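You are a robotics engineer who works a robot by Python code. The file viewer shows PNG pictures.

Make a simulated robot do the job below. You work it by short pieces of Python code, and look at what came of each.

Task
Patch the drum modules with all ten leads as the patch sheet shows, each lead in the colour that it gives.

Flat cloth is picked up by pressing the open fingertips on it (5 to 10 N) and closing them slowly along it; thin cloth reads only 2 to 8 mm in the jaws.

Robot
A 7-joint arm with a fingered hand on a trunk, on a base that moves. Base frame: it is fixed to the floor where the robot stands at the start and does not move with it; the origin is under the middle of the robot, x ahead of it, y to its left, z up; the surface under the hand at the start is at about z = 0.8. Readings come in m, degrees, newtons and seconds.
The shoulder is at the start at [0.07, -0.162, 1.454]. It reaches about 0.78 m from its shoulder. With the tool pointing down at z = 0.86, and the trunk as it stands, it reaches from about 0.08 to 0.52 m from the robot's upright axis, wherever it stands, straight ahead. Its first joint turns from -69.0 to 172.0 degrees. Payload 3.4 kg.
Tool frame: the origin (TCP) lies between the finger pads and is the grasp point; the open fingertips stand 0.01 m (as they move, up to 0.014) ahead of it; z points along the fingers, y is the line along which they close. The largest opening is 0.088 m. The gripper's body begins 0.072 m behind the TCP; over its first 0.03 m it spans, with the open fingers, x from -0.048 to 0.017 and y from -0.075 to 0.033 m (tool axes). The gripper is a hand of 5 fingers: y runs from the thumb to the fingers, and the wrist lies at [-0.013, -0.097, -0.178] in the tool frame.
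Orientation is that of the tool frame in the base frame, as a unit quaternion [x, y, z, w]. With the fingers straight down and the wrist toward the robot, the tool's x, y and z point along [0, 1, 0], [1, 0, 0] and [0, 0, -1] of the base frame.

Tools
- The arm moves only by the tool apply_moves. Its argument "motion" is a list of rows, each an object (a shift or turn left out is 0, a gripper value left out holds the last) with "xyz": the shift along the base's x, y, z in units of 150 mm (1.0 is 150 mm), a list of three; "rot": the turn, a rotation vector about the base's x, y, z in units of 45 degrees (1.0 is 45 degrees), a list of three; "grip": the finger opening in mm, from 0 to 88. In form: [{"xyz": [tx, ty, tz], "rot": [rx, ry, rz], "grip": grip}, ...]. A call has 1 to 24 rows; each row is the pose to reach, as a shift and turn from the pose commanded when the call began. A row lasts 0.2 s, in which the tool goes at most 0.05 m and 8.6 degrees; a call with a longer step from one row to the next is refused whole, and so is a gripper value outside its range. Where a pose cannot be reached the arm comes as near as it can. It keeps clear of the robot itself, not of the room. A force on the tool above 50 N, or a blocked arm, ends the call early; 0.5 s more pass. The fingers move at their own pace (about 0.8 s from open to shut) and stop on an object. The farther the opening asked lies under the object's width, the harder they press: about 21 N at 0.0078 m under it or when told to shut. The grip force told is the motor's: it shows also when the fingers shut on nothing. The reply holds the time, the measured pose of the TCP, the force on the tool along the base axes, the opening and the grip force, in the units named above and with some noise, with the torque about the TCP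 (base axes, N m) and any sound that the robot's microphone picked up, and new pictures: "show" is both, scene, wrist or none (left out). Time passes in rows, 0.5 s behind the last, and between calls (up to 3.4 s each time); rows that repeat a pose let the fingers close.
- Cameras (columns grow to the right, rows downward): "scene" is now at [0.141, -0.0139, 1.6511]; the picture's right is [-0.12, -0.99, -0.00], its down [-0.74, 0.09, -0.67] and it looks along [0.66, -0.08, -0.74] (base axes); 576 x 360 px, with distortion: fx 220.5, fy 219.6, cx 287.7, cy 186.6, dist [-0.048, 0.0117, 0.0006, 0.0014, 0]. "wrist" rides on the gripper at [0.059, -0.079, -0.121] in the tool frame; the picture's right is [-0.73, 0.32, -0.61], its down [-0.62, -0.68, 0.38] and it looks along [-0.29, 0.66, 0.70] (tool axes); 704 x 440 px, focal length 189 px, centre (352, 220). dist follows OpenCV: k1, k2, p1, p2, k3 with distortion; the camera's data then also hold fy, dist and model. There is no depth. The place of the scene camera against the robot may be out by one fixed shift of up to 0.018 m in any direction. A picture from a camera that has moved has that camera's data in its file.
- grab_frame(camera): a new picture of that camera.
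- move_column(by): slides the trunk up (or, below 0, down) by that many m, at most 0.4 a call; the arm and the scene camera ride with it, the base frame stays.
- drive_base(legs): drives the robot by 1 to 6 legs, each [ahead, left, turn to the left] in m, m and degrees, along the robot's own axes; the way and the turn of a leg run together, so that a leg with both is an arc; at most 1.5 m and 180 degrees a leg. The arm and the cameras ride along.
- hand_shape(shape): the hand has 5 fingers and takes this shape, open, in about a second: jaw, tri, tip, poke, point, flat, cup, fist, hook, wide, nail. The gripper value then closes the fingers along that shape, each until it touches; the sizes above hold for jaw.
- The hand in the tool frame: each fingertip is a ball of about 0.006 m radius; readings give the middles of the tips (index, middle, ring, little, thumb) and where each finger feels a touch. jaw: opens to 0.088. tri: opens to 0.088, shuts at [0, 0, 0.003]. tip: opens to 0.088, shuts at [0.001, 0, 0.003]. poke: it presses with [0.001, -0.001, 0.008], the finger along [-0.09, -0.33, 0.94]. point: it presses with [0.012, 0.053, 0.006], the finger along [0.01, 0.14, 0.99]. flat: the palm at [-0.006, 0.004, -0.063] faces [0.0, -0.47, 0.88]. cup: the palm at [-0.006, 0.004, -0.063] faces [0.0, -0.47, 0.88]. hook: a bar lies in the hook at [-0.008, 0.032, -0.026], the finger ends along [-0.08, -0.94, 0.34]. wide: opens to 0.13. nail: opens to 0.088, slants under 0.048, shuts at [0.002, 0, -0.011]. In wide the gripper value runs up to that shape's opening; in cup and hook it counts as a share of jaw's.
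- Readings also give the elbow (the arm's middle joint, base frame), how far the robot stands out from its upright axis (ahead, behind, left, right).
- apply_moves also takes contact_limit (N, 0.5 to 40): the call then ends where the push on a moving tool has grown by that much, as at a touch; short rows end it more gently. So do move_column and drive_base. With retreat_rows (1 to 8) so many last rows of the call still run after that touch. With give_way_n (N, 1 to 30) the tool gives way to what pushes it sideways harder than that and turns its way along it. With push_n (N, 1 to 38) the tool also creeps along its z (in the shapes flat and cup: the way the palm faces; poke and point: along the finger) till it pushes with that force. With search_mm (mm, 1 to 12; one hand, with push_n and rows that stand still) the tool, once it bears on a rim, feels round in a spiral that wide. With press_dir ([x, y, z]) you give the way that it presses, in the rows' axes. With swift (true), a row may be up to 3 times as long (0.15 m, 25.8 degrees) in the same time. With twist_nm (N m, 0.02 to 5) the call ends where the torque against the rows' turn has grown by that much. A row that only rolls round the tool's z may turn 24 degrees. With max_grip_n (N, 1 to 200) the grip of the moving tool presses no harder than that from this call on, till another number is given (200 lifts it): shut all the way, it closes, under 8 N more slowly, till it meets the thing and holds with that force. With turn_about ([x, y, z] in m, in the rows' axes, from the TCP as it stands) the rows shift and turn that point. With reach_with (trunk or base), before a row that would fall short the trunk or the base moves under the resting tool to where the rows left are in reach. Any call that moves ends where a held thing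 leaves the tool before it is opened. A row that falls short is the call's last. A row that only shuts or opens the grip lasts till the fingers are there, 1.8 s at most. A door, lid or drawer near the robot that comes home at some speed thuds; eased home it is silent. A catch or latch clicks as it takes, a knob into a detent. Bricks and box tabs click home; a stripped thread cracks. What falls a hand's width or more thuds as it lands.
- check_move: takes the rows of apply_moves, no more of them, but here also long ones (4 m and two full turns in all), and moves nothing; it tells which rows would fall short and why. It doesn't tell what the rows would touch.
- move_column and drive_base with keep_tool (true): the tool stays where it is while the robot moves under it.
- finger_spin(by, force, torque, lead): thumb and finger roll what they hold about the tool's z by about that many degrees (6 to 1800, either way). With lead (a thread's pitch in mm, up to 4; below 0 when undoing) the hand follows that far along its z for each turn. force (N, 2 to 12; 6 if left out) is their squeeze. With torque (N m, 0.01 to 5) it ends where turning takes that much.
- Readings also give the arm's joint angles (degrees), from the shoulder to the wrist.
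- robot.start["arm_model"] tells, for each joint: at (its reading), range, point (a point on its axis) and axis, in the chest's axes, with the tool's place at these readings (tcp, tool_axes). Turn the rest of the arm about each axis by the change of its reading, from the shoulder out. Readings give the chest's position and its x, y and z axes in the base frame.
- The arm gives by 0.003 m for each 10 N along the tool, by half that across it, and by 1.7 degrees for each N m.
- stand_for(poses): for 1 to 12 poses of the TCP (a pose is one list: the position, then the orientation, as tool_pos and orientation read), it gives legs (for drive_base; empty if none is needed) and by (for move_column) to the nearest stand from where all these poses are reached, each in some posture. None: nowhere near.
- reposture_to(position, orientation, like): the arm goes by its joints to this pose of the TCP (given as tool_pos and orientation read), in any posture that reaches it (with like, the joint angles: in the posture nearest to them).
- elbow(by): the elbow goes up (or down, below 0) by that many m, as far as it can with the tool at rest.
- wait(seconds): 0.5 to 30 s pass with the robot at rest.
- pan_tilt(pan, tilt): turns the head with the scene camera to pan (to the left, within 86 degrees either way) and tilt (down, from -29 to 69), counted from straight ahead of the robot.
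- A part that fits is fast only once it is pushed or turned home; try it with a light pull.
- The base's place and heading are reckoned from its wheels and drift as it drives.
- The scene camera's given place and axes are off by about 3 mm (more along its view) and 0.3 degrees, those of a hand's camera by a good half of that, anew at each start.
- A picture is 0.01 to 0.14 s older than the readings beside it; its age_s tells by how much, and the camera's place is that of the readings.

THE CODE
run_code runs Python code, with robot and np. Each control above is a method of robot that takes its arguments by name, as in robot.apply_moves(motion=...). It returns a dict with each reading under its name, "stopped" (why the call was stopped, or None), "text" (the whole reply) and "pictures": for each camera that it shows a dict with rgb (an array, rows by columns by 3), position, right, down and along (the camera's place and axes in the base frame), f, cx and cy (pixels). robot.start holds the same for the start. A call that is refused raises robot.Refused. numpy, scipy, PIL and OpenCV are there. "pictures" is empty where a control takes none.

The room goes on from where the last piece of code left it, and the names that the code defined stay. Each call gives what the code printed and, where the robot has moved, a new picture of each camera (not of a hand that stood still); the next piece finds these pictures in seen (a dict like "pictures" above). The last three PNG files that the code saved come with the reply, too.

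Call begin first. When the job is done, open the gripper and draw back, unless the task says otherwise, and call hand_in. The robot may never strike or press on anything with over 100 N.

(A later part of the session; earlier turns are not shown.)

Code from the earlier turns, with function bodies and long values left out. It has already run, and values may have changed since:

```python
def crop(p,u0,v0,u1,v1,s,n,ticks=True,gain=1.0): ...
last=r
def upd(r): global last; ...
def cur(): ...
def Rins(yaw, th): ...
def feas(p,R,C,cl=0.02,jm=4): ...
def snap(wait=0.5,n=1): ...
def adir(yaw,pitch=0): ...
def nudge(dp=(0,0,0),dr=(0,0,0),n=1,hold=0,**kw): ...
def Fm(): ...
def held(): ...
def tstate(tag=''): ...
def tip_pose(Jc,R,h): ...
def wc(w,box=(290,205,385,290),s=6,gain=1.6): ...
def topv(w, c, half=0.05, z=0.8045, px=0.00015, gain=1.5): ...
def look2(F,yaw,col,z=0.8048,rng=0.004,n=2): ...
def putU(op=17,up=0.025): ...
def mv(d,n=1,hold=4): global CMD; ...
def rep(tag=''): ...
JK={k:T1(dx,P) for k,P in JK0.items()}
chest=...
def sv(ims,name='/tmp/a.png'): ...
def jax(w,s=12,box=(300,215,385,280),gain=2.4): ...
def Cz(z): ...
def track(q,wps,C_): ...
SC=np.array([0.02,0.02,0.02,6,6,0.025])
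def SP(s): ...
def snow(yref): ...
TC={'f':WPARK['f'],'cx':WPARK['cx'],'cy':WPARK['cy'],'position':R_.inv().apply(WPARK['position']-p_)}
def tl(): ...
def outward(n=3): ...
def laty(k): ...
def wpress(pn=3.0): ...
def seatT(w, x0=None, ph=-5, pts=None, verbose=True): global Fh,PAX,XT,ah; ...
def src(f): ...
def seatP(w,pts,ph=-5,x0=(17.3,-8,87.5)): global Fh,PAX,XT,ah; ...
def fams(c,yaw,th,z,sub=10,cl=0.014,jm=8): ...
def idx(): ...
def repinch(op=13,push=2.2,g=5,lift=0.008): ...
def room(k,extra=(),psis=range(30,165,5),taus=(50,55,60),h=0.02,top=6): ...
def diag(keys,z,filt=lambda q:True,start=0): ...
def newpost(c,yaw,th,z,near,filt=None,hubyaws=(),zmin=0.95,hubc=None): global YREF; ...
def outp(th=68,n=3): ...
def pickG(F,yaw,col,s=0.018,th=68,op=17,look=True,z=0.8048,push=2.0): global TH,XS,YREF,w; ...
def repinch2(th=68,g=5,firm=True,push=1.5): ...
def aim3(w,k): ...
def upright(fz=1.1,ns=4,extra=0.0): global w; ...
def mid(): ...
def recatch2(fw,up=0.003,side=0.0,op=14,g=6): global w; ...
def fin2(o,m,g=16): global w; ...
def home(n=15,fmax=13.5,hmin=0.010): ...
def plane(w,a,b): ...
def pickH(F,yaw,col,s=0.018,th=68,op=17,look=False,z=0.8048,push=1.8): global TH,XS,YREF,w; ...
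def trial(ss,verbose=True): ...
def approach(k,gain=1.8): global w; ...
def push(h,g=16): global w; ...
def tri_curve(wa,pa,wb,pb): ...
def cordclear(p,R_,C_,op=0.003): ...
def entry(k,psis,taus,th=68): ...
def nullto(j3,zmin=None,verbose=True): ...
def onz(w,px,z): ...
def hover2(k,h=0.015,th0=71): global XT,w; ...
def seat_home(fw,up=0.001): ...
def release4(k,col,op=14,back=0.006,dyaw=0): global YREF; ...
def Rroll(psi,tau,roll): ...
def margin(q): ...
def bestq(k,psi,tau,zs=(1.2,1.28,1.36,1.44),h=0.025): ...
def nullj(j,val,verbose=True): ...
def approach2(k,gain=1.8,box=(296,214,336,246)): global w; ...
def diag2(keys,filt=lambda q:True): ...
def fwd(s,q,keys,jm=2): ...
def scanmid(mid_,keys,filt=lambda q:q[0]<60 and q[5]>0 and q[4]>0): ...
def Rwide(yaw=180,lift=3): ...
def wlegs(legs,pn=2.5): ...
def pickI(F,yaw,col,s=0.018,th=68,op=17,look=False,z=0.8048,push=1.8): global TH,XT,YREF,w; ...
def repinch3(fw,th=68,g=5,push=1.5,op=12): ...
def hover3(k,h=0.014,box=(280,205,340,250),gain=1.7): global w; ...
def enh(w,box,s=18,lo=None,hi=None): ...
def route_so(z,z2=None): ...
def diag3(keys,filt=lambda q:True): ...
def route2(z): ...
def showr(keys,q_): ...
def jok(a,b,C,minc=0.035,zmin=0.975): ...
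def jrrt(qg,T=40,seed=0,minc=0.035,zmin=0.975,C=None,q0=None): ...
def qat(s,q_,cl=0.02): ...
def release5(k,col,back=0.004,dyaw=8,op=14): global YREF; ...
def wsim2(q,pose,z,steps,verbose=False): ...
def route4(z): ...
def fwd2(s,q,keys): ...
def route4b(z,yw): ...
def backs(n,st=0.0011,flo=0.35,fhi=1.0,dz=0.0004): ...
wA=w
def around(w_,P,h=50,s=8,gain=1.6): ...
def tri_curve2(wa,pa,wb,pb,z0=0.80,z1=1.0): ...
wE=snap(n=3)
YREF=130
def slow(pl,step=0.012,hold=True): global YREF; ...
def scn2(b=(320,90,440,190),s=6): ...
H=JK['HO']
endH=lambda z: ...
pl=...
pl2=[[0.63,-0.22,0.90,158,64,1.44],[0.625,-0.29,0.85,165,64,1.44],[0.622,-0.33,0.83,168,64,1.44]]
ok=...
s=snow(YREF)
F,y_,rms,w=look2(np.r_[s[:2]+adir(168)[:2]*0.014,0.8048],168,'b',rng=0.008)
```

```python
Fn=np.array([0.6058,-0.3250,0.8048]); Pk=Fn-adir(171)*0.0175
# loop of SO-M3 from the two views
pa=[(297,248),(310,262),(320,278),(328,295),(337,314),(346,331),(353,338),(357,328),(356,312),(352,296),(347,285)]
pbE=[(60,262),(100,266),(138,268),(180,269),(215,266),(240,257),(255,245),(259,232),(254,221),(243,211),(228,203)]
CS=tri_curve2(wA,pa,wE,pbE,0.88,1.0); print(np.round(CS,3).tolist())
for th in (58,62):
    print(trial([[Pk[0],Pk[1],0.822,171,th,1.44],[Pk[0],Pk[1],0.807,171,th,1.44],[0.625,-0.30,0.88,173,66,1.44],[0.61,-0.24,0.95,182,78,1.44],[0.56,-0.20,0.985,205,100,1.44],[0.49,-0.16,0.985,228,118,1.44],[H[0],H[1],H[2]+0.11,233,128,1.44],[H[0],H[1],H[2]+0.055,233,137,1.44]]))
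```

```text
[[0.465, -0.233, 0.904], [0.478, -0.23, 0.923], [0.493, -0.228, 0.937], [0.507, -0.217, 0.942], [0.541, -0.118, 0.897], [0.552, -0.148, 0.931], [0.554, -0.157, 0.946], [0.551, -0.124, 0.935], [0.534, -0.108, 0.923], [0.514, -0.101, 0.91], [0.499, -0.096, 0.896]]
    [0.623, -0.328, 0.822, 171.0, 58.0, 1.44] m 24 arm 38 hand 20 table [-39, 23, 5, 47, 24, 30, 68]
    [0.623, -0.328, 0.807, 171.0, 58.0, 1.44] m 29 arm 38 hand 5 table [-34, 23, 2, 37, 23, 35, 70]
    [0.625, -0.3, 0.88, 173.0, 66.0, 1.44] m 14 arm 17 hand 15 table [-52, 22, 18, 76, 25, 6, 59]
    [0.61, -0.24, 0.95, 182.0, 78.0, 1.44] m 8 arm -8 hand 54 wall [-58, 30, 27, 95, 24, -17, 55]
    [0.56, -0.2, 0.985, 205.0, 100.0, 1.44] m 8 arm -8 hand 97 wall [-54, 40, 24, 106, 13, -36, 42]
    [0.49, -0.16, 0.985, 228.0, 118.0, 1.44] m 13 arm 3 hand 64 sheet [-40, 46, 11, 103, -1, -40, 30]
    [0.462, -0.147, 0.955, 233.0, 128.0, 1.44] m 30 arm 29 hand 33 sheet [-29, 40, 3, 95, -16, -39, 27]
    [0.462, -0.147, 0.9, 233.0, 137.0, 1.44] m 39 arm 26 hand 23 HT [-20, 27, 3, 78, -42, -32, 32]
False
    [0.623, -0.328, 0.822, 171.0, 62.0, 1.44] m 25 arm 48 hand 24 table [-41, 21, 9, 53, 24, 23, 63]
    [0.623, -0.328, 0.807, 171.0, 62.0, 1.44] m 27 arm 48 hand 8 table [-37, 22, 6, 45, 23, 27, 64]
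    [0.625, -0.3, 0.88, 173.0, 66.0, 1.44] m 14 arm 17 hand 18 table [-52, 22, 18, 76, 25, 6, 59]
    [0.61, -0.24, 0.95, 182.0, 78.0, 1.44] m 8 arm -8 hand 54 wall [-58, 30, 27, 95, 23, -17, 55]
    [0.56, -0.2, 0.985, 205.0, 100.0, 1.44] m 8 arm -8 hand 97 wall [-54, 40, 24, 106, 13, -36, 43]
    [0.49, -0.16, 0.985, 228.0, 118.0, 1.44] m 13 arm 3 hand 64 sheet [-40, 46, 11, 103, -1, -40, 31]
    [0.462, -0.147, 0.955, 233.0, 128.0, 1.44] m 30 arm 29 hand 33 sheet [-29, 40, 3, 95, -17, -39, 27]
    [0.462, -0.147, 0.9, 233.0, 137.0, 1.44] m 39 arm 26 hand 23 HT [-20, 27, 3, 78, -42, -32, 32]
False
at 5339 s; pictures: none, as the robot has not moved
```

```python
def keysH(z,th=60): return [[Pk[0],Pk[1],0.807,171,th,z],[0.622,-0.30,0.88,172,68,z],[0.60,-0.24,0.95,180,80,z],[0.555,-0.20,0.985,200,100,z],[0.49,-0.16,0.985,226,118,z],[H[0],H[1],H[2]+0.11,233,128,z],[H[0],H[1],H[2]+0.055,233,137,z],[H[0],H[1],H[2]+0.018,233,135,z]]
R_={}
for z in (1.44,1.38,1.32):
    R_[z]=diag3(keysH(z))
Q,E=feas(*cur(),chest(),cl=0.012,jm=6); print([np.round(np.degrees(q)).astype(int).tolist() for q in list(Q)[::3] if abs(np.degrees(q[4]))<110])
```

```text
z 1.44 [-34, 30, -20, 41, 56, 37, 55] m 14 [-11, 10, 30, 66, -35, -11, -4]
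  z 1.44 [-35, 24, 0, 41, 29, 32, 65] m 13 [-14, 20, 11, 66, -52, -20, 32]
  z 1.44 [0, 10, 138, 41, 40, -68, -84] m 4 [-1, -1, 54, 66, 38, -12, -101]
[[145, 136, 135, 61, 103, 46, 29], [156, 131, 109, 61, -63, -56, -146], [147, 135, 129, 61, -73, -48, -150], [-42, 13, 22, 61, 1, 14, 74], [-35, 44, -45, 61, 103, 46, 29], [-41, 38, -28, 61, 92, 37, 27], [-44, 32, -13, 61, 78, 29, 29], [-45, 25, 1, 61, 59, 22, 36], [-44, 18, 14, 61, 29, 16, 54], [3, 0, 125, 61, 47, -67, -72], [8, 4, 138, 61, 37, -72, -78], [0, 47, -120, 61, -40, -71, -133], [-10, 50, -99, 61, -50, -65, -139], [-20, 49, -78, 61, -60, -58, -145], [-30, 47, -57, 61, -70, -51, -149], [-37, 42, -39, 61, -80, -43, -152], [-42, 36, -23, 61, -92, -35, -153], [-44, 29, -8, 61, -107, -27, -150]]
at 5339 s; pictures: none, as the robot has not moved
```

```python
def along(q,keys,n=3):
    s=np.array(keys[0],float)
    for t in keys[1:]:
        t=np.array(t,float); m_=max(n,int(np.ceil(np.abs((t-s)/(SC*[0.5,0.5,0.5,0.8,0.8,1])).max()))); o=[]
        for i in range(1,m_+1):
            x=s+(t-s)*i/m_; m,cl,q=track(q,[SP(x)],Cz(x[5])); o.append((m,cl,np.degrees(q)))
        print('  ',np.round(t,3).tolist(),'m %.0f arm %.0f'%(min(a[0] for a in o),1000*min(a[1] for a in o)),np.round(o[-1][2]).astype(int).tolist(),'min|J6| %.0f'%min(abs(a[2][5]) for a in o)); s=t
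    return q
for M_,q in R_[1.44][:2]: along(q,keysH(1.44)); print()
s_,F_=fams(Pk*[1,1,0]+[0,0,0.807],171,60,1.44); print([np.round(np.degrees(q)).astype(int).tolist() for q in F_])
```

```text
[0.622, -0.3, 0.88, 172.0, 68.0, 1.44] m 14 arm 14 [-52, 22, 18, 79, 73, 4, 10] min|J6| 4
   [0.6, -0.24, 0.95, 180.0, 80.0, 1.44] m 17 arm 18 [-43, 11, 45, 98, 39, -36, 13] min|J6| 8
   [0.555, -0.2, 0.985, 200.0, 100.0, 1.44] m 24 arm 28 [-38, 18, 39, 107, 20, -49, 9] min|J6| 40
   [0.49, -0.16, 0.985, 226.0, 118.0, 1.44] m 29 arm 56 [-32, 27, 25, 104, 9, -43, -3] min|J6| 43
   [0.462, -0.147, 0.955, 233.0, 128.0, 1.44] m 36 arm 29 [-25, 23, 20, 95, -6, -35, -6] min|J6| 35
   [0.462, -0.147, 0.9, 233.0, 137.0, 1.44] m 34 arm 26 [-16, 11, 26, 78, -30, -19, -5] min|J6| 19
   [0.462, -0.147, 0.863, 233.0, 135.0, 1.44] m 33 arm 26 [-11, 10, 30, 66, -35, -11, -4] min|J6| 11

   [0.622, -0.3, 0.88, 172.0, 68.0, 1.44] m 15 arm 22 [-51, 20, 21, 79, 31, 1, 49] min|J6| 1
   [0.6, -0.24, 0.95, 180.0, 80.0, 1.44] m 13 arm 10 [-53, 23, 32, 98, 25, -26, 45] min|J6| 3
   [0.555, -0.2, 0.985, 200.0, 100.0, 1.44] m 14 arm 11 [-48, 32, 28, 107, 13, -43, 36] min|J6| 30
   [0.49, -0.16, 0.985, 226.0, 118.0, 1.44] m 19 arm 18 [-38, 42, 14, 104, 1, -42, 24] min|J6| 42
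   [0.462, -0.147, 0.955, 233.0, 128.0, 1.44] m 31 arm 29 [-29, 37, 6, 95, -15, -38, 20] min|J6| 38
   [0.462, -0.147, 0.9, 233.0, 137.0, 1.44] m 39 arm 26 [-20, 23, 9, 78, -41, -29, 25] min|J6| 29
   [0.462, -0.147, 0.863, 233.0, 135.0, 1.44] m 43 arm 26 [-14, 20, 12, 66, -51, -20, 32] min|J6| 20

[[-35, 19, 14, 41, 6, 30, 75], [-30, 10, 41, 41, -39, 33, 96], [-8, 5, 110, 41, -116, 59, 104], [0, 36, -135, 41, 146, 70, 63], [-16, 41, -88, 41, 114, 59, 52], [-30, 36, -41, 41, 78, 44, 50], [-32, 13, 32, 41, 155, -31, -90], [-8, 5, 110, 41, 64, -60, -76], [0, 36, -135, 41, -34, -70, -117], [-16, 41, -88, 41, -66, -59, -128], [-30, 36, -41, 41, -102, -44, -130], [-35, 24, 0, 41, -151, -32, -115]]
at 5339 s; pictures: none, as the robot has not moved
```

```python
def keysH(z,th=60): return [[Pk[0],Pk[1],0.807,171,th,z],[0.612,-0.29,0.89,170,70,z],[0.585,-0.23,0.955,175,82,z],[0.545,-0.19,0.985,196,100,z],[0.485,-0.158,0.985,226,118,z],[H[0],H[1],H[2]+0.11,233,128,z],[H[0],H[1],H[2]+0.055,233,137,z],[H[0],H[1],H[2]+0.018,233,135,z]]
print(cordclear(*SP(np.array(keysH(1.44)[-1])),CS),cordclear(*SP(np.array(keysH(1.44)[-2])),CS))
nudge([0,0,0.008],n=2); nullto(-5); YREF=168
ok=pickI(Fn,171,'b',th=60,s=0.0175,push=2.4); print(ok,last['joint angles'])
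```

```text
(-6, [-13, -60, -128], [0.488, -0.229, 0.933]) (22, [9, -38, -85], [0.479, -0.23, 0.923])
  null 3 [-46.3, 28.7, -5.4, 64.1, 72.8, 25.4, 28.4] 0.032
  down -1.0  shut -0.7 w 6.0 f 3.0 Fz 1.7 sep 19.6 I[ 2.8  7.5 -9.8] T[  2.1 -11.9 -12.2] t0[-0.5 -4.7 -0.9] t4[1.  4.8 2.6]
  lift w 5.5 f 3.5 Fz 0.5 sep 18.8 I[ 2.8  7.5 -9.8] T[  1.8 -11.1 -12. ] t0[-0.4 -5.2 -0.3] t4[-0.1  3.6  2.4]
  outward 1.7
  seat s 16.9 z -9.0 theta 62.0 ym -1.8 tip [29.6 -4.5  5.5] n 38 rms 1.16
True [-38.2, 31.1, -18.5, 48.7, 62.1, 35.5, 48.2]
at 5351 s; pictures: scene, wrist, a.png
```

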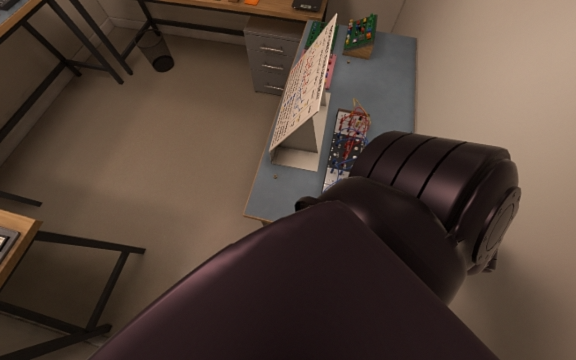

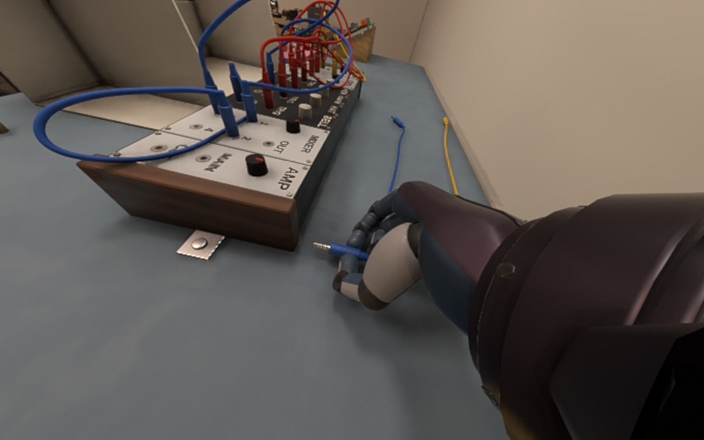

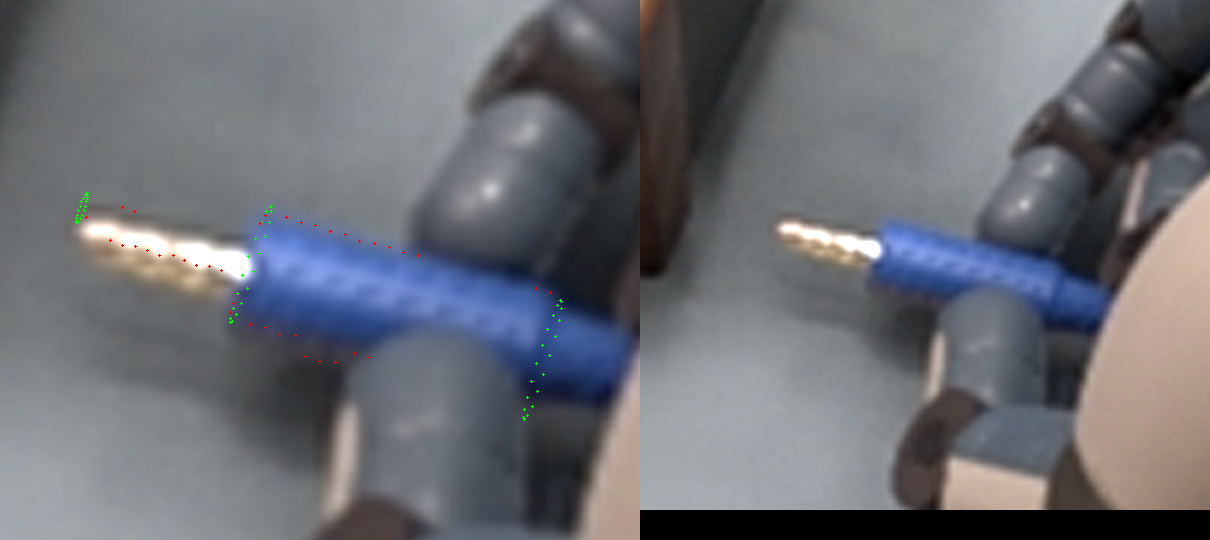

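```python
pl=keysH(1.44)[1:6]
ok=trial(pl)
if ok:
    ims=[]
    for t in pl[:4]:
        ok=slow([t],step=0.016); w=snap(n=1,wait=0); ims.append(wc(w))
        if not ok: break
    print(ok,outp(60)); sv(ims[-3:])
```

```text
[0.612, -0.29, 0.89, 170.0, 70.0, 1.44] m 11 arm 0 hand 25 table [-55, 32, 7, 84, 121, 17, -25]
    [0.585, -0.23, 0.955, 175.0, 82.0, 1.44] m 2 arm -8 hand 54 case [-64, 63, -3, 102, 157, 40, -38]
    [0.545, -0.19, 0.985, 196.0, 100.0, 1.44] m -50 arm -1000 hand 102 knob [-58, 79, -13, 105, 164, 46, -45]
    [0.485, -0.158, 0.985, 226.0, 118.0, 1.44] m -50 arm -1000 hand 58 sheet [-58, 79, -13, 105, 164, 46, -45]
    [0.462, -0.147, 0.955, 233.0, 128.0, 1.44] m 0 arm 29 hand 33 sheet [-17, 65, -35, 95, 158, 50, -112]
at 5351 s; pictures: none, as the robot has not moved
```

```python
Q,E=feas(*cur(),chest(),cl=0.012,jm=6); print(last['elbow'])
for q,e in zip(Q,E):
    d=np.degrees(q)
    if d[5]>0 and -25<d[2]<25 and -40<d[4]<100:
        ok,M_,q2,s2=fwd(snow(YREF),q,pl); print(np.round(d).astype(int).tolist(),np.round(e,3),ok,round(M_),np.round(np.degrees(q2)).astype(int).tolist())
```

```text
[0.6804, -0.4901, 1.2139]
[-38, 18, 16, 48, 7, 26, 74] [ 0.666 -0.541  1.192] False 13 [-53, 25, 26, 98, 8, -27, 70]
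[-38, 16, 20, 48, -2, 26, 79] [ 0.661 -0.546  1.189] False 13 [-53, 22, 23, 90, -1, -14, 80]
[-37, 14, 24, 48, -11, 27, 84] [ 0.656 -0.551  1.185] False 12 [-54, 23, 21, 90, -8, -14, 90]
[-38, 32, -22, 48, 66, 37, 48] [ 0.682 -0.485  1.21 ] False 14 [-52, 30, 5, 78, 96, 15, -1]
[-38, 31, -17, 48, 60, 35, 49] [ 0.682 -0.492  1.209] False 16 [-50, 20, 19, 78, 80, 3, 2]
[-39, 29, -12, 48, 54, 33, 51] [ 0.682 -0.5    1.207] False 17 [-46, 9, 36, 84, 55, -14, 11]
[-39, 27, -7, 48, 47, 31, 54] [ 0.68  -0.507  1.205] True 17 [-26, 27, 16, 95, -9, -36, 1]
[-39, 25, -3, 48, 40, 30, 57] [ 0.679 -0.515  1.203] True 17 [-28, 31, 12, 95, -11, -36, 9]
[-39, 23, 2, 48, 32, 29, 61] [ 0.676 -0.522  1.2  ] True 16 [-28, 35, 8, 95, -14, -38, 17]
[-39, 21, 7, 48, 24, 28, 65] [ 0.673 -0.528  1.198] True 16 [-29, 39, 4, 95, -16, -39, 25]
[-39, 19, 11, 48, 15, 27, 70] [ 0.67  -0.535  1.195] True 15 [-29, 43, 0, 95, -18, -40, 32]
at 5351 s; pictures: none, as the robot has not moved
```

```python
upd(robot.elbow(by=-0.009)); print(last['joint angles'],last['elbow']); tstate()
ok=trial(pl)
if ok:
    ims=[]
    for t in pl[:4]:
        ok=slow([t],step=0.016); w=snap(n=1,wait=0); ims.append(wc(w))
        if not ok: break
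    print(ok,outp(60)); sv(ims[-3:])
```

```text
[-39.1, 26.8, -7.4, 48.4, 47.0, 31.3, 53.8] [0.6792, -0.5088, 1.2096]
 w 5.5 f 3.7 Fz 0.5 sep 18.8 I[ 2.8  7.5 -9.8] T[  1.8 -11.1 -12. ] t0[-0.8 -4.5 -0.3] t4[0.5 4.8 1.2]
    [0.612, -0.29, 0.89, 170.0, 70.0, 1.44] m 17 arm 24 hand 25 table [-48, 12, 32, 84, 47, -11, 23]
    [0.585, -0.23, 0.955, 175.0, 82.0, 1.44] m 20 arm 13 hand 54 case [-40, 10, 44, 102, 25, -41, 27]
    [0.545, -0.19, 0.985, 196.0, 100.0, 1.44] m 27 arm 29 hand 102 knob [-37, 21, 36, 107, 15, -52, 19]
    [0.485, -0.158, 0.985, 226.0, 118.0, 1.44] m 30 arm 57 hand 58 sheet [-33, 31, 21, 103, 6, -43, 5]
    [0.462, -0.147, 0.955, 233.0, 128.0, 1.44] m 35 arm 29 hand 33 sheet [-26, 27, 16, 95, -9, -36, 2]
   [0.612, -0.29, 0.89, 170.0, 70.0, 1.44] w 5.6 f 2.6 F [0.1 0.  0.6] [-49, 12, 30, 85, 45, -9, 26] 0.046 
   [0.585, -0.23, 0.955, 175.0, 82.0, 1.44] w 5.5 f 3.1 F [ 0.2  0.9 -0.4] [-40, 10, 44, 102, 23, -42, 29] 0.077 
   [0.545, -0.19, 0.985, 196.0, 100.0, 1.44] w 5.5 f 3.2 F [ 0.  -0.3 -0.4] [-38, 22, 35, 107, 15, -52, 20] 0.061 
   [0.485, -0.158, 0.985, 226.0, 118.0, 1.44] w 5.5 f 2.7 F [-0.1  0.4  0.3] [-34, 31, 21, 104, 5, -43, 6] 0.058 
True 3.2860476822177542
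at 5368 s; pictures: scene, wrist, a.png
```

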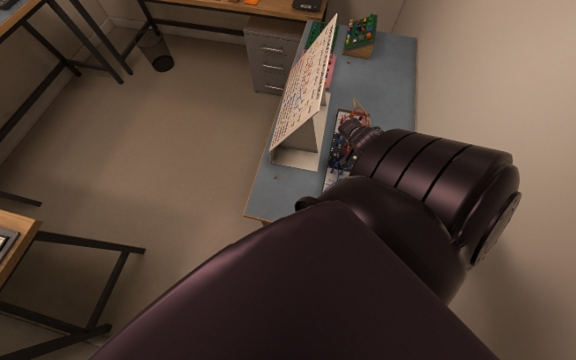

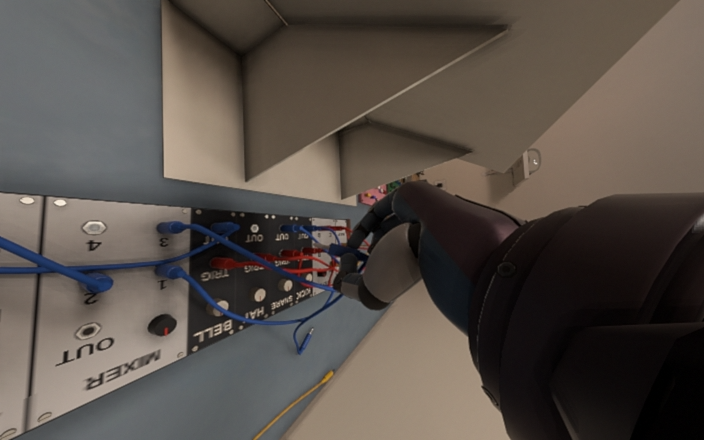

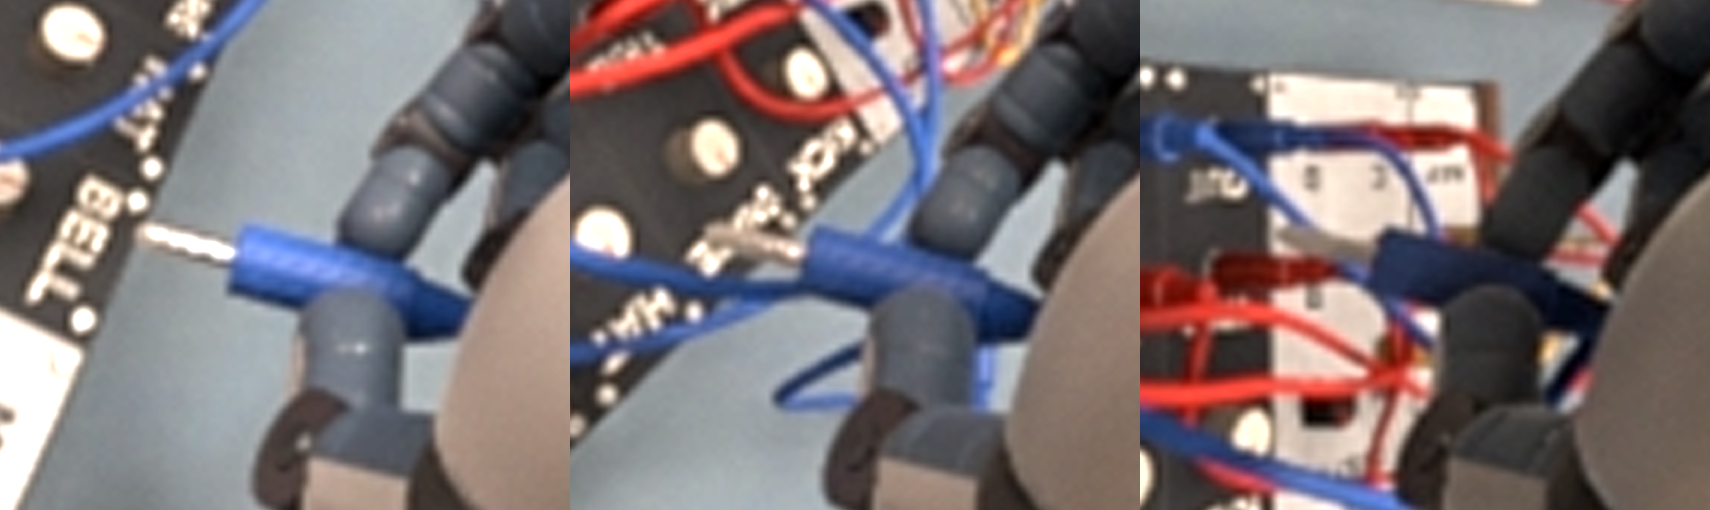

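```python
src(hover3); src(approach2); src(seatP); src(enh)
entry('HO',(50,53,56),(40,43,46),th=59)
k_='HO'; PSI_=53; TAU=43; R=Rins(PSI_,TAU)
ok=slow([[H[0]+0.002,H[1]+0.002,H[2]+0.11,233,128,1.44],[H[0]+0.004,H[1]+0.005,H[2]+0.075,233,133,1.44],[H[0]+0.004,H[1]+0.005,H[2]+0.054,233,133,1.44]],step=0.008)
w=snap(n=3); XT=(17,-9,59); im=seatT(w); tstate(); print(outward(2)); sv([im,crop(w,270,200,370,280,8,None,gain=2.0,ticks=True)])
```

```text
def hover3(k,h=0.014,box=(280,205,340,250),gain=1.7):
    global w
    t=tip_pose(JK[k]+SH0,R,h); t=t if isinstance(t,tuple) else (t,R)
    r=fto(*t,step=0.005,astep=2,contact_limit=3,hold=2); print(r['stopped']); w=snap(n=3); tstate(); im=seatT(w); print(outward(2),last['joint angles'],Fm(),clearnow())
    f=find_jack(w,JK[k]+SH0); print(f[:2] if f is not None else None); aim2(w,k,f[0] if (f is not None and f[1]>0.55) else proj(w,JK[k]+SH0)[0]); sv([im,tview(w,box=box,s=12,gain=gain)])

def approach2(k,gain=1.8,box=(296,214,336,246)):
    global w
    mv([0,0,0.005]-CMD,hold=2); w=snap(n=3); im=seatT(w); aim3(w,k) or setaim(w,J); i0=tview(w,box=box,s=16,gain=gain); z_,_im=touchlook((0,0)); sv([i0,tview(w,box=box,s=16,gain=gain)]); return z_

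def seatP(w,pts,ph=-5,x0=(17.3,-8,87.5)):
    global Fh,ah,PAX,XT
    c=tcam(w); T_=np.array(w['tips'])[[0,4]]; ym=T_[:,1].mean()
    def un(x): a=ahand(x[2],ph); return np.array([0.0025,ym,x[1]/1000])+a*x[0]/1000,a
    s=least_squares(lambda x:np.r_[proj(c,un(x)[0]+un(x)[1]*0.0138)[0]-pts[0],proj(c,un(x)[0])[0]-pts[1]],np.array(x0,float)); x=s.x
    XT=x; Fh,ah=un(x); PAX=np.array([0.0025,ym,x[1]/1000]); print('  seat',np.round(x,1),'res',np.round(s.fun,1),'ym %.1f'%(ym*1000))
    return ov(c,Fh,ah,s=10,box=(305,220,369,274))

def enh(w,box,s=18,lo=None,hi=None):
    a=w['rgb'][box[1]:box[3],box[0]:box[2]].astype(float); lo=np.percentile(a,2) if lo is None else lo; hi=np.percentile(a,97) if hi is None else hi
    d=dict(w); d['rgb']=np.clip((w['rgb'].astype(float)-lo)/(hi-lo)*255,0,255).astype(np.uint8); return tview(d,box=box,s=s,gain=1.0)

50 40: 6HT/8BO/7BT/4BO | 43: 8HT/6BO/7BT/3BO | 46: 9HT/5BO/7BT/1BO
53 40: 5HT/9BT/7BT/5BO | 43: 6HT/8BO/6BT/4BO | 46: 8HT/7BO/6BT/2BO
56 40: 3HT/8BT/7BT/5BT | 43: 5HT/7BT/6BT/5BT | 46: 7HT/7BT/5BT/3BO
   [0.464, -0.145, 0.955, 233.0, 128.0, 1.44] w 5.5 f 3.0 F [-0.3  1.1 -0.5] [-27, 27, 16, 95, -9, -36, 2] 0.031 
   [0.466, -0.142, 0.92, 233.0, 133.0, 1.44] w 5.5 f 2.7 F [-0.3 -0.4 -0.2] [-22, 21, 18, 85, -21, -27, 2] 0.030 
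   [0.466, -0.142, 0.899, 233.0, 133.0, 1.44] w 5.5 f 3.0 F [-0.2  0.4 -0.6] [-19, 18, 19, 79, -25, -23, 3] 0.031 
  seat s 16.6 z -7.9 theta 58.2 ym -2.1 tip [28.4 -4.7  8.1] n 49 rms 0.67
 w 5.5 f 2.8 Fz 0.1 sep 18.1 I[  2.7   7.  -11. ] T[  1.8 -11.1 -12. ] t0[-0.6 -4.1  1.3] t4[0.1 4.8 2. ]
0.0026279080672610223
at 5377 s; pictures: scene, wrist, a.png
```

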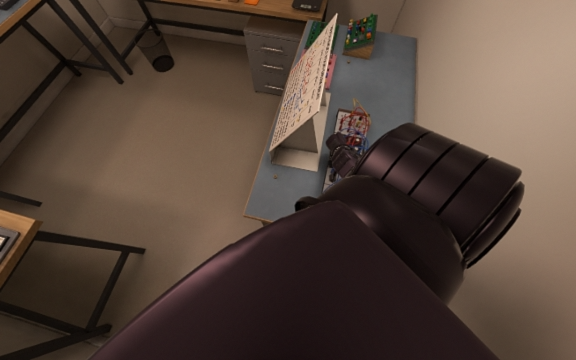

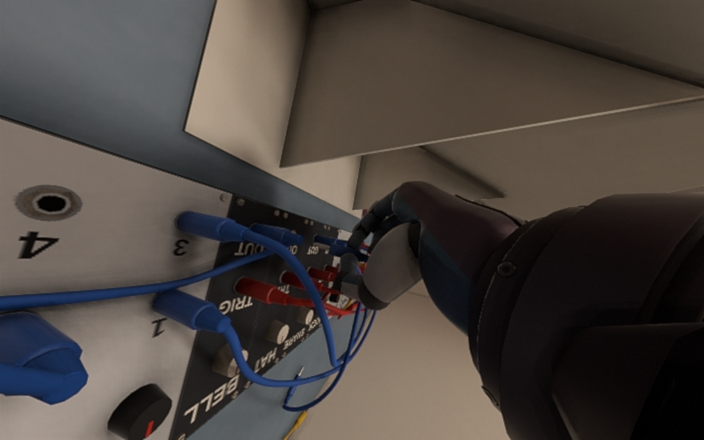

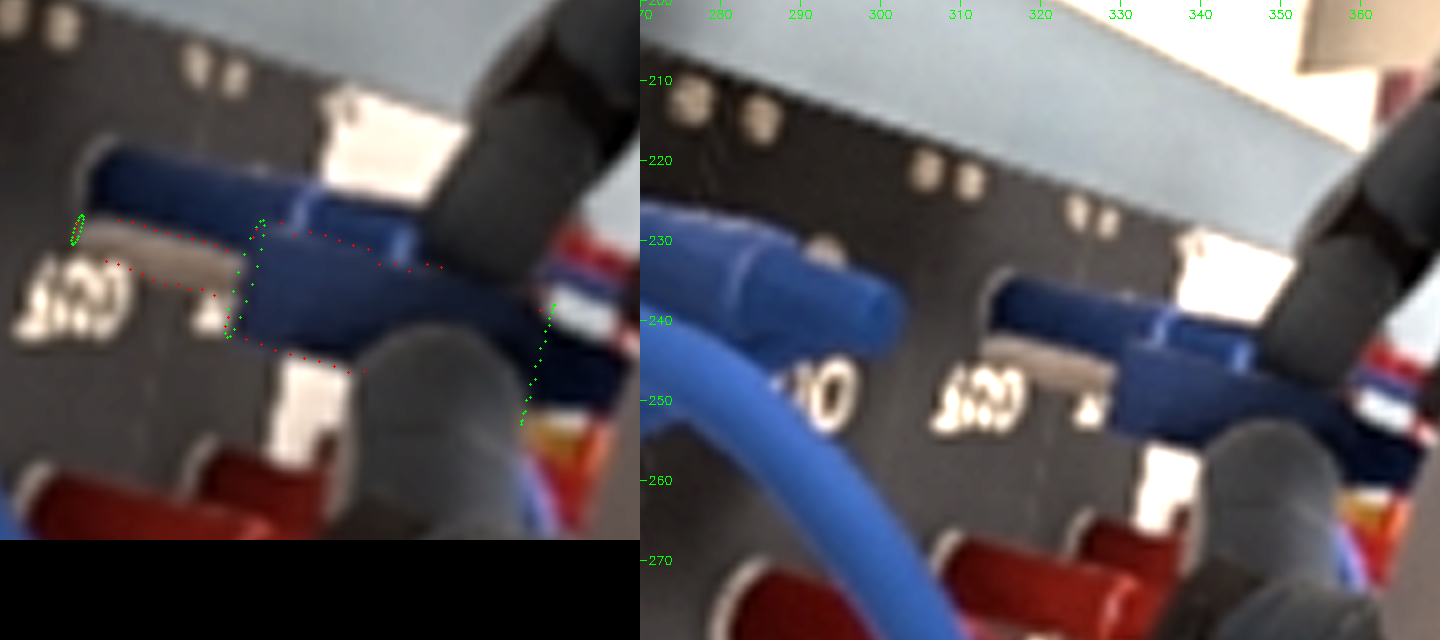

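```python
entry('HO',(40,43,46),(34,37,40,43),th=58)
for psi in (40,43,46,50,53,62,66):
    row=[]
    for tau in (37,43):
        R2=Rins(psi,tau); t=tip_pose(JK['HO'],R2,0.0); p_=t[0] if isinstance(t,tuple) else t; c=p_+R2.apply(TC['position']); d=c-JK['HO']; n=d[:2]/np.linalg.norm(d[:2]); o=[]
        for kk in ('BO','M3','BT','M1'):
            e=JK[kk][:2]-JK['HO'][:2]; o.append('%s %.1f h%.0f'%(kk,1000*np.cross(n,e),1000*(e@n)/np.linalg.norm(d[:2])*d[2]))
        row.append(' '.join(o))
    print(psi,' | '.join(row))
```

```text
40 34: 6HT/4BO/9BT/3BO | 37: 8HT/3BO/9BO/2BO | 40: 10HT/2BO/8BO/0BO | 43: 11BO/1BO/6BO/-1BO
43 34: 6HT/6BO/9BT/5BO | 37: 7HT/5BO/9BT/3BO | 40: 9HT/4BO/9BT/2BO | 43: 11HT/2BO/8BO/0BO
46 34: 4HT/7BO/8BT/6BO | 37: 6HT/6BO/8BT/4BO | 40: 8HT/5BO/8BT/3BO | 43: 10HT/4BO/8BT/1BO
40 BO 10.1 h26 M3 19.6 h51 BT 43.2 h21 M1 52.7 h45 | BO 11.6 h21 M3 22.4 h41 BT 44.3 h16 M1 55.1 h36
43 BO 8.0 h26 M3 15.5 h51 BT 41.5 h22 M1 49.0 h47 | BO 9.5 h22 M3 18.3 h42 BT 42.7 h17 M1 51.5 h38
46 BO 5.9 h27 M3 11.4 h52 BT 39.6 h23 M1 45.2 h48 | BO 7.4 h22 M3 14.3 h42 BT 40.9 h19 M1 47.8 h39
50 BO 3.1 h27 M3 5.9 h52 BT 37.1 h25 M1 39.9 h50 | BO 4.5 h22 M3 8.8 h43 BT 38.4 h20 M1 42.7 h41
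53 BO 0.9 h27 M3 1.8 h52 BT 35.0 h26 M1 35.8 h52 | BO 2.4 h22 M3 4.6 h43 BT 36.4 h21 M1 38.6 h42
62 BO -5.5 h27 M3 -10.7 h52 BT 28.2 h30 M1 23.1 h55 | BO -4.1 h22 M3 -7.9 h43 BT 29.8 h24 M1 26.0 h45
66 BO -8.3 h26 M3 -16.2 h51 BT 25.0 h31 M1 17.2 h56 | BO -6.9 h22 M3 -13.4 h42 BT 26.7 h25 M1 20.2 h45
at 5377 s; pictures: none, as the robot has not moved
```

```python
PSI_=44; TAU=40; R=Rins(PSI_,TAU)
t=[H[0]+0.005,H[1]+0.005,H[2]+0.054,224,130,1.44]
if trial([t]) and slow([t],step=0.008): hover3(k_,0.012)
```

```text
[0.467, -0.142, 0.899, 224.0, 130.0, 1.44] m 39 arm 32 hand 18 HT [-16, 16, 22, 79, -25, -29, 5]
   [0.467, -0.142, 0.899, 224.0, 130.0, 1.44] w 5.5 f 2.9 F [-0.1  0.  -0.4] [-16, 16, 22, 80, -25, -30, 4] 0.034 
None
 w 5.5 f 2.7 Fz -0.4 sep 18.1 I[  2.7   7.  -11. ] T[  1.8 -11.1 -12. ] t0[-0.2 -4.2  1.9] t4[-0.2  5.2  2.3]
  seat s 17.3 z -9.0 theta 55.9 ym -2.1 tip [28.3 -4.8  8.5] n 48 rms 0.87
0.0035107943635150803 [-14.1, 14.7, 22.2, 75.5, -27.5, -27.2, 5.5] [ 0.19  0.21 -0.08] 0.03312219256655776
(array([302.064 , 239.9405]), 0.9192781778355753)
  J shift [-0.  0. -0.] tip [-0.2 -1.1 10.4] axis [-0.27  0.08 -0.96]
at 5381 s; pictures: scene, wrist, a.png
```

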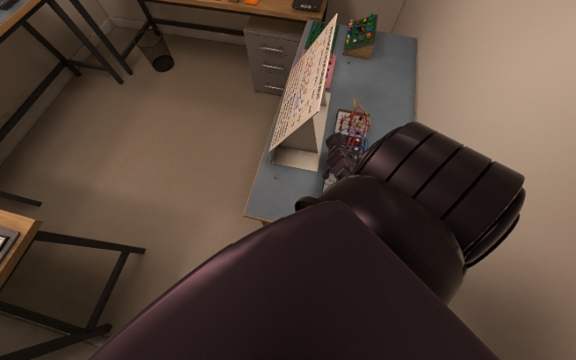

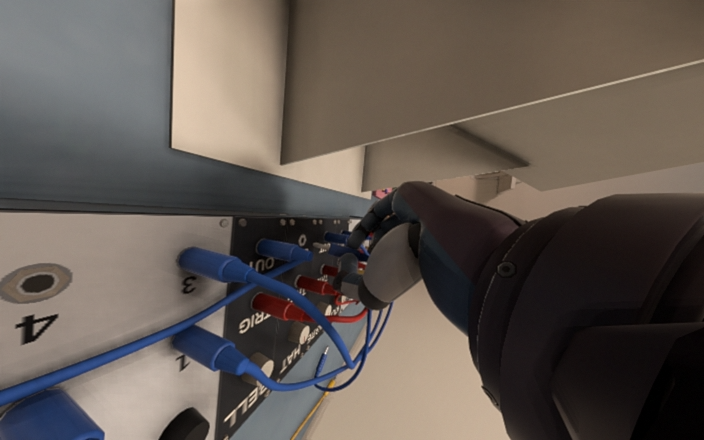

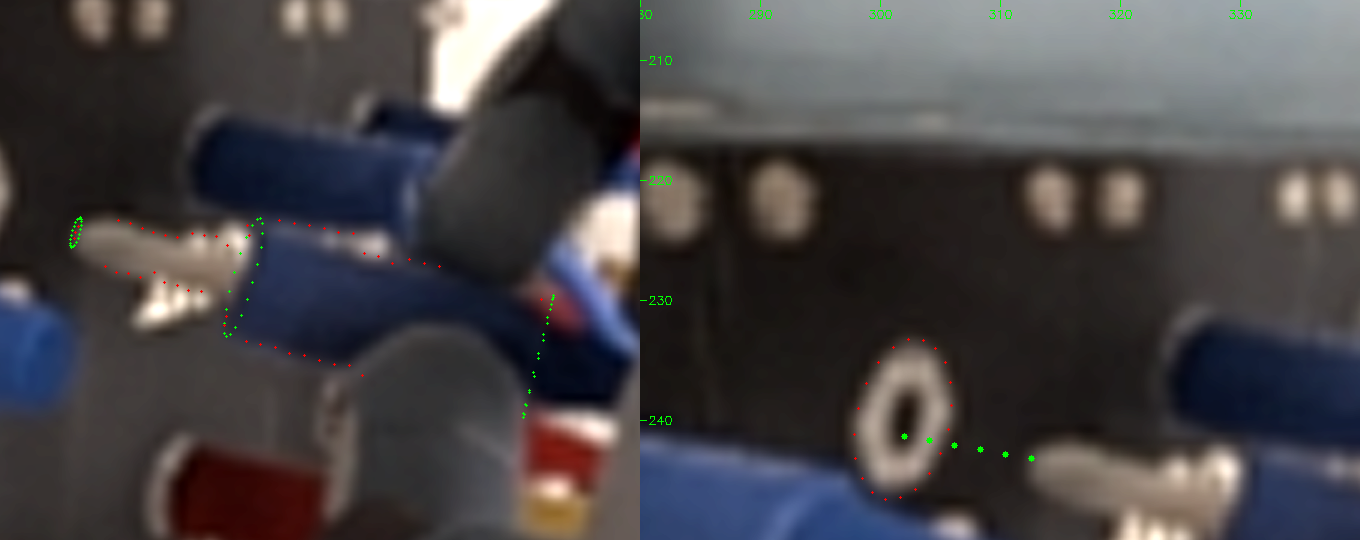

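```python
z=approach2(k_,box=(296,228,336,258)); tstate(); print(outward(2))
```

```text
seat s 17.6 z -9.6 theta 53.8 ym -2.1 tip [27.9 -4.8  8.9] n 47 rms 0.49
  J shift [ 0.2 -0.1  0.3] tip [-0.9 -0.4  6. ] axis [-0.24  0.06 -0.97]
   (0, 0) z -2.5 F [-0.4 -0.   0.9] w 5.5 read [ 2.2  0.1 -2.6]
 w 5.5 f 3.2 Fz 0.5 sep 18.1 I[  2.7   7.  -11. ] T[  1.8 -11.1 -12. ] t0[-1.3 -4.5  2.9] t4[1.1 4.1 4.3]
0.0048789223342211975
at 5395 s; pictures: scene, wrist, a.png
```

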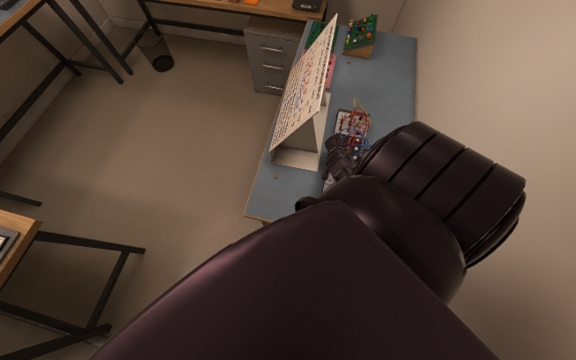

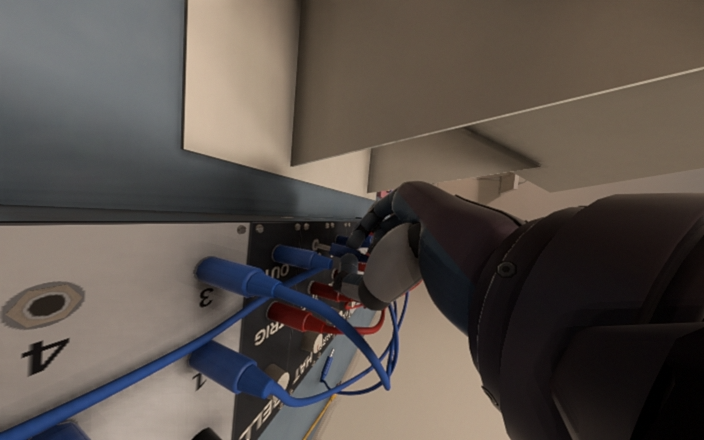

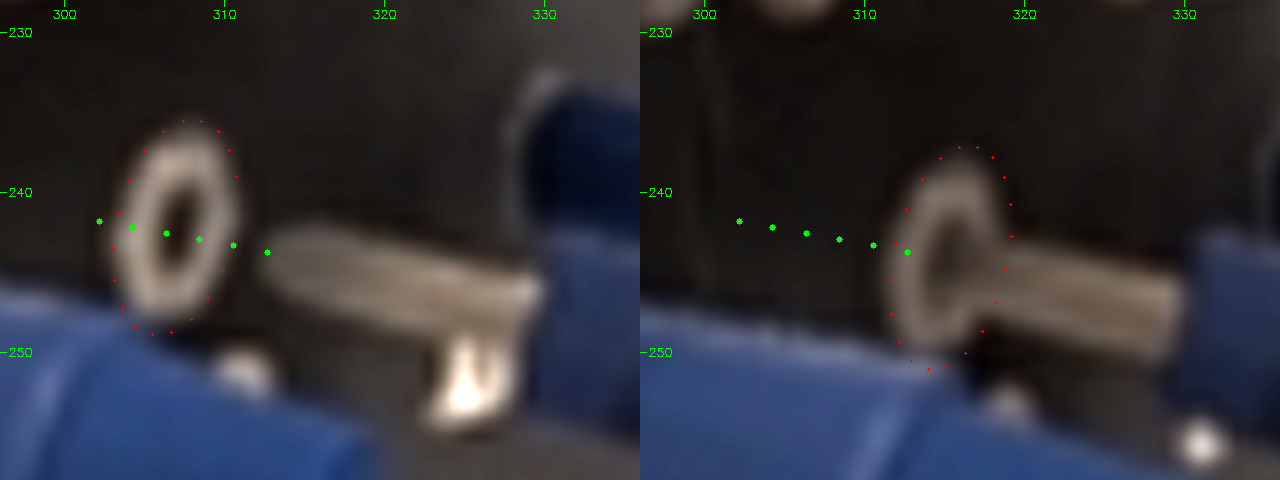

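```python
ok=upright(fz=0.9,ns=3); print(ok); tstate()
```

```text
pinch [ 7.7 -1.8 27.8]
  str pinch cmd 6.3 -1.5 h 27.8 read 8.8 -2.5 26.4 | F -0.1 -0.4 1.6 w 5.5 g 4 
  str pinch cmd 4.9 -1.2 h 27.8 read 5.9 -0.2 28.6 | F 0.4 -0.4 1.9 w 5.6 g 3 
  str pinch cmd 3.6 -0.9 h 28.2 read 5.7 -1.6 27.2 | F 0.3 -0.1 1.7 w 5.6 g 2 
  str pinch cmd 2.2 -0.5 h 28.6 read 4.3 -1.2 28.0 | F 0.2 -0.1 0.3 w 5.5 g 3 
  str pinch cmd 0.9 -0.2 h 28.1 read 2.1 0.6 29.4 | F 0.2 -0.0 0.6 w 5.5 g 3 
  str pinch cmd 0.0 0.0 h 28.1 read 2.1 0.6 29.4 | F 0.4 0.3 0.8 w 5.5 g 4 
  sink pinch cmd 0.0 0.0 h 27.2 read 2.3 -0.2 25.3 | F 0.2 -0.2 1.7 w 5.6 g 3 
  sink pinch cmd 0.0 0.0 h 26.3 read 2.4 -0.3 25.2 | F 0.4 0.1 1.4 w 5.6 g 3 
  sink pinch cmd 0.0 0.0 h 25.4 read 1.7 -0.4 26.0 | F -0.2 -0.1 2.1 w 4.9 g 3 
  outward 0.006890419924924547 mid [ 0.6  1.2 27.3]
True
 w 4.4 f 2.5 Fz 1.2 sep 18.0 I[  2.6   7.3 -10.1] T[  2.4 -10.5 -12.6] t0[-2.5 -4.2  3.3] t4[-0.9  4.3  5.5]
at 5404 s; pictures: scene, wrist, a.png
```

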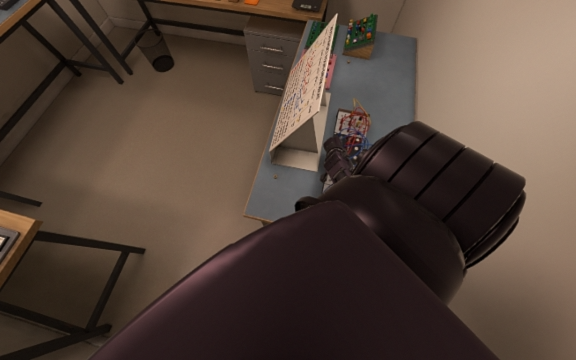

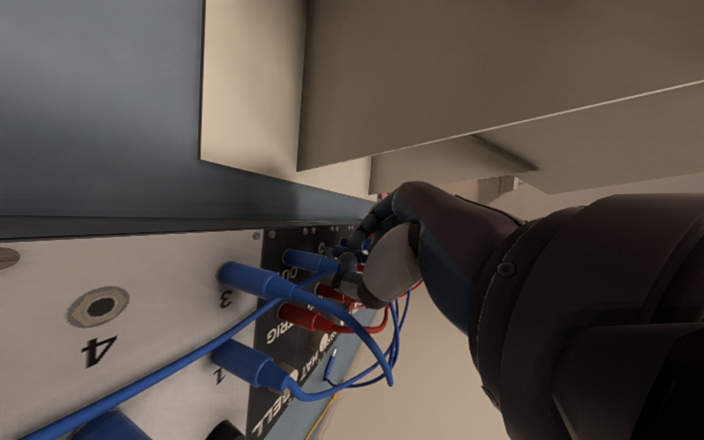

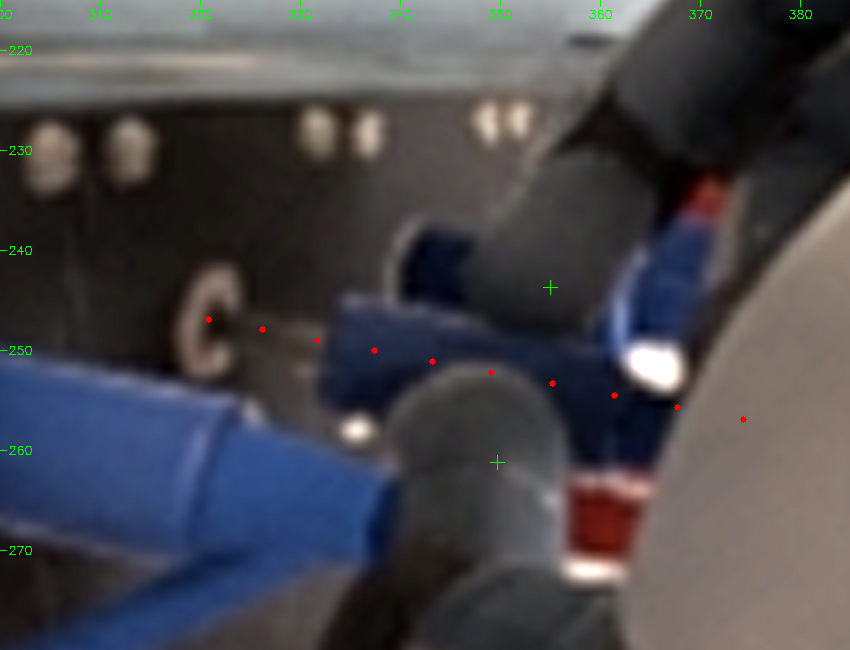

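```python
mv([0,0,0.0007],hold=3); rep('ease')
for i in range(3):
    mv(np.r_[-adir(PSI_)[:2]*0.0011,0],hold=3); rep('back')
    if not held(): break
if held():
    for i in range(3):
        mv(np.r_[laty(0.0004)[:2],-0.0008],hold=3); rep('sink')
        if Fm()[2]>1.5 or last['grip_width']<0.0038: break
w=snap(n=2,wait=0); tstate(); print(outward(2),np.round(mid()*1000,1)); sv([jax(w,s=10,gain=2.4)])
```

```text
ease pinch cmd 0.0 0.0 h 26.1 read 1.8 -0.3 26.0 | F -0.2 -0.2 1.6 w 4.4 g 3 
  back pinch cmd -0.9 0.6 h 26.1 read 1.4 1.0 25.9 | F 0.2 -0.3 1.3 w 4.5 g 4 
  back pinch cmd -1.8 1.2 h 26.1 read -0.7 1.4 26.0 | F 0.4 -0.0 1.3 w 4.5 g 3 
  back pinch cmd -2.7 1.9 h 26.1 read -2.0 1.8 24.9 | F 0.2 -0.0 1.2 w 4.5 g 3 
  sink pinch cmd -2.7 1.9 h 25.3 read -0.0 3.1 24.6 | F -0.0 0.1 1.0 w 4.4 g 3 
  sink pinch cmd -2.7 1.9 h 24.5 read -1.7 1.6 23.7 | F -0.1 0.2 1.6 w 4.6 g 3 
 w 4.6 f 3.0 Fz 1.6 sep 18.0 I[  2.6   7.3 -10.1] T[  2.4 -10.5 -12.6] t0[-2.6 -5.2  3.5] t4[-2.5  3.5  5.3]
0.007577695517181173 [-3.8  0.6 24.6]
at 5411 s; pictures: scene, wrist, a.png
```

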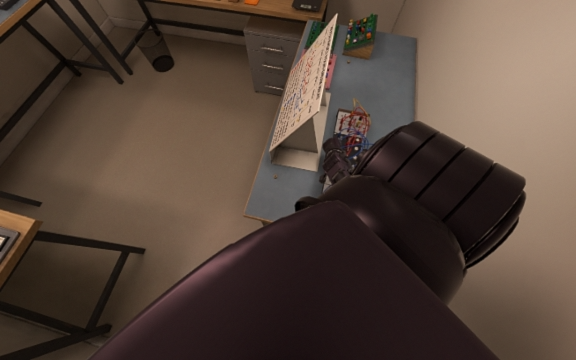

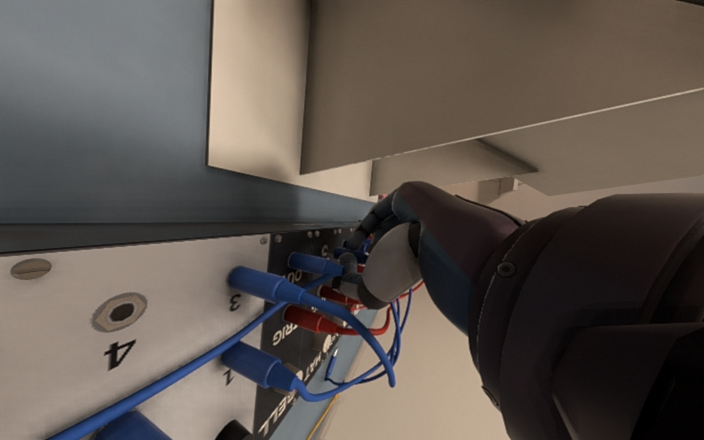

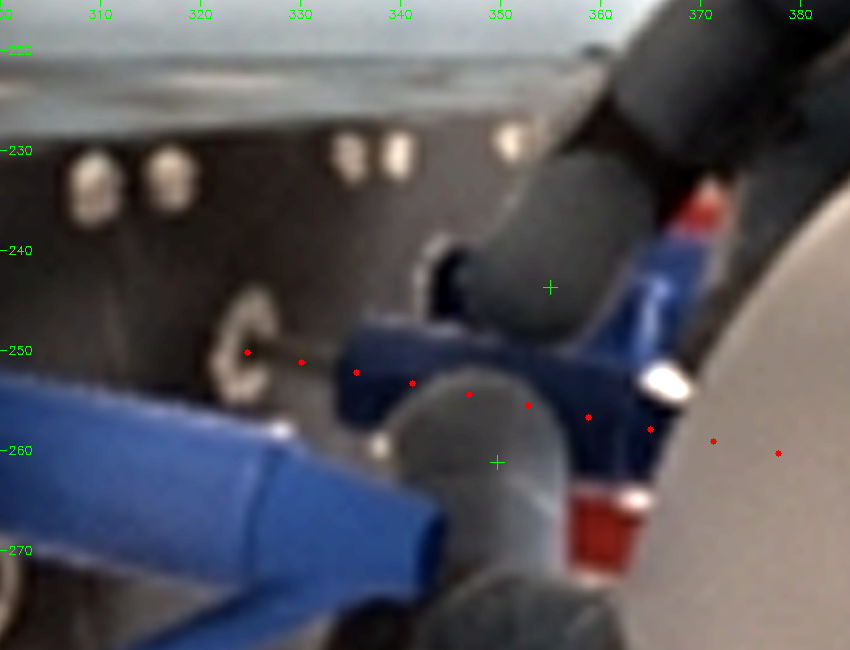

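```python
o_,m_=recatch2(0.0046,up=0.004)
```

```text
shut w 4.0 f 3.7 Fz 0.2 sep 19.2 I[  2.9   7.3 -10.8] T[  1.8 -11.8 -12.5] t0[-0.1 -3.6  2.8] t4[-1.2  6.2  2.4]
  room (0.009, 'BT') outward 3.7 mid(fw,left,h) [ 2.3  0.5 30.3] F [ 0.1 -0.   0.5]
at 5417 s; pictures: scene, wrist, a.png
```

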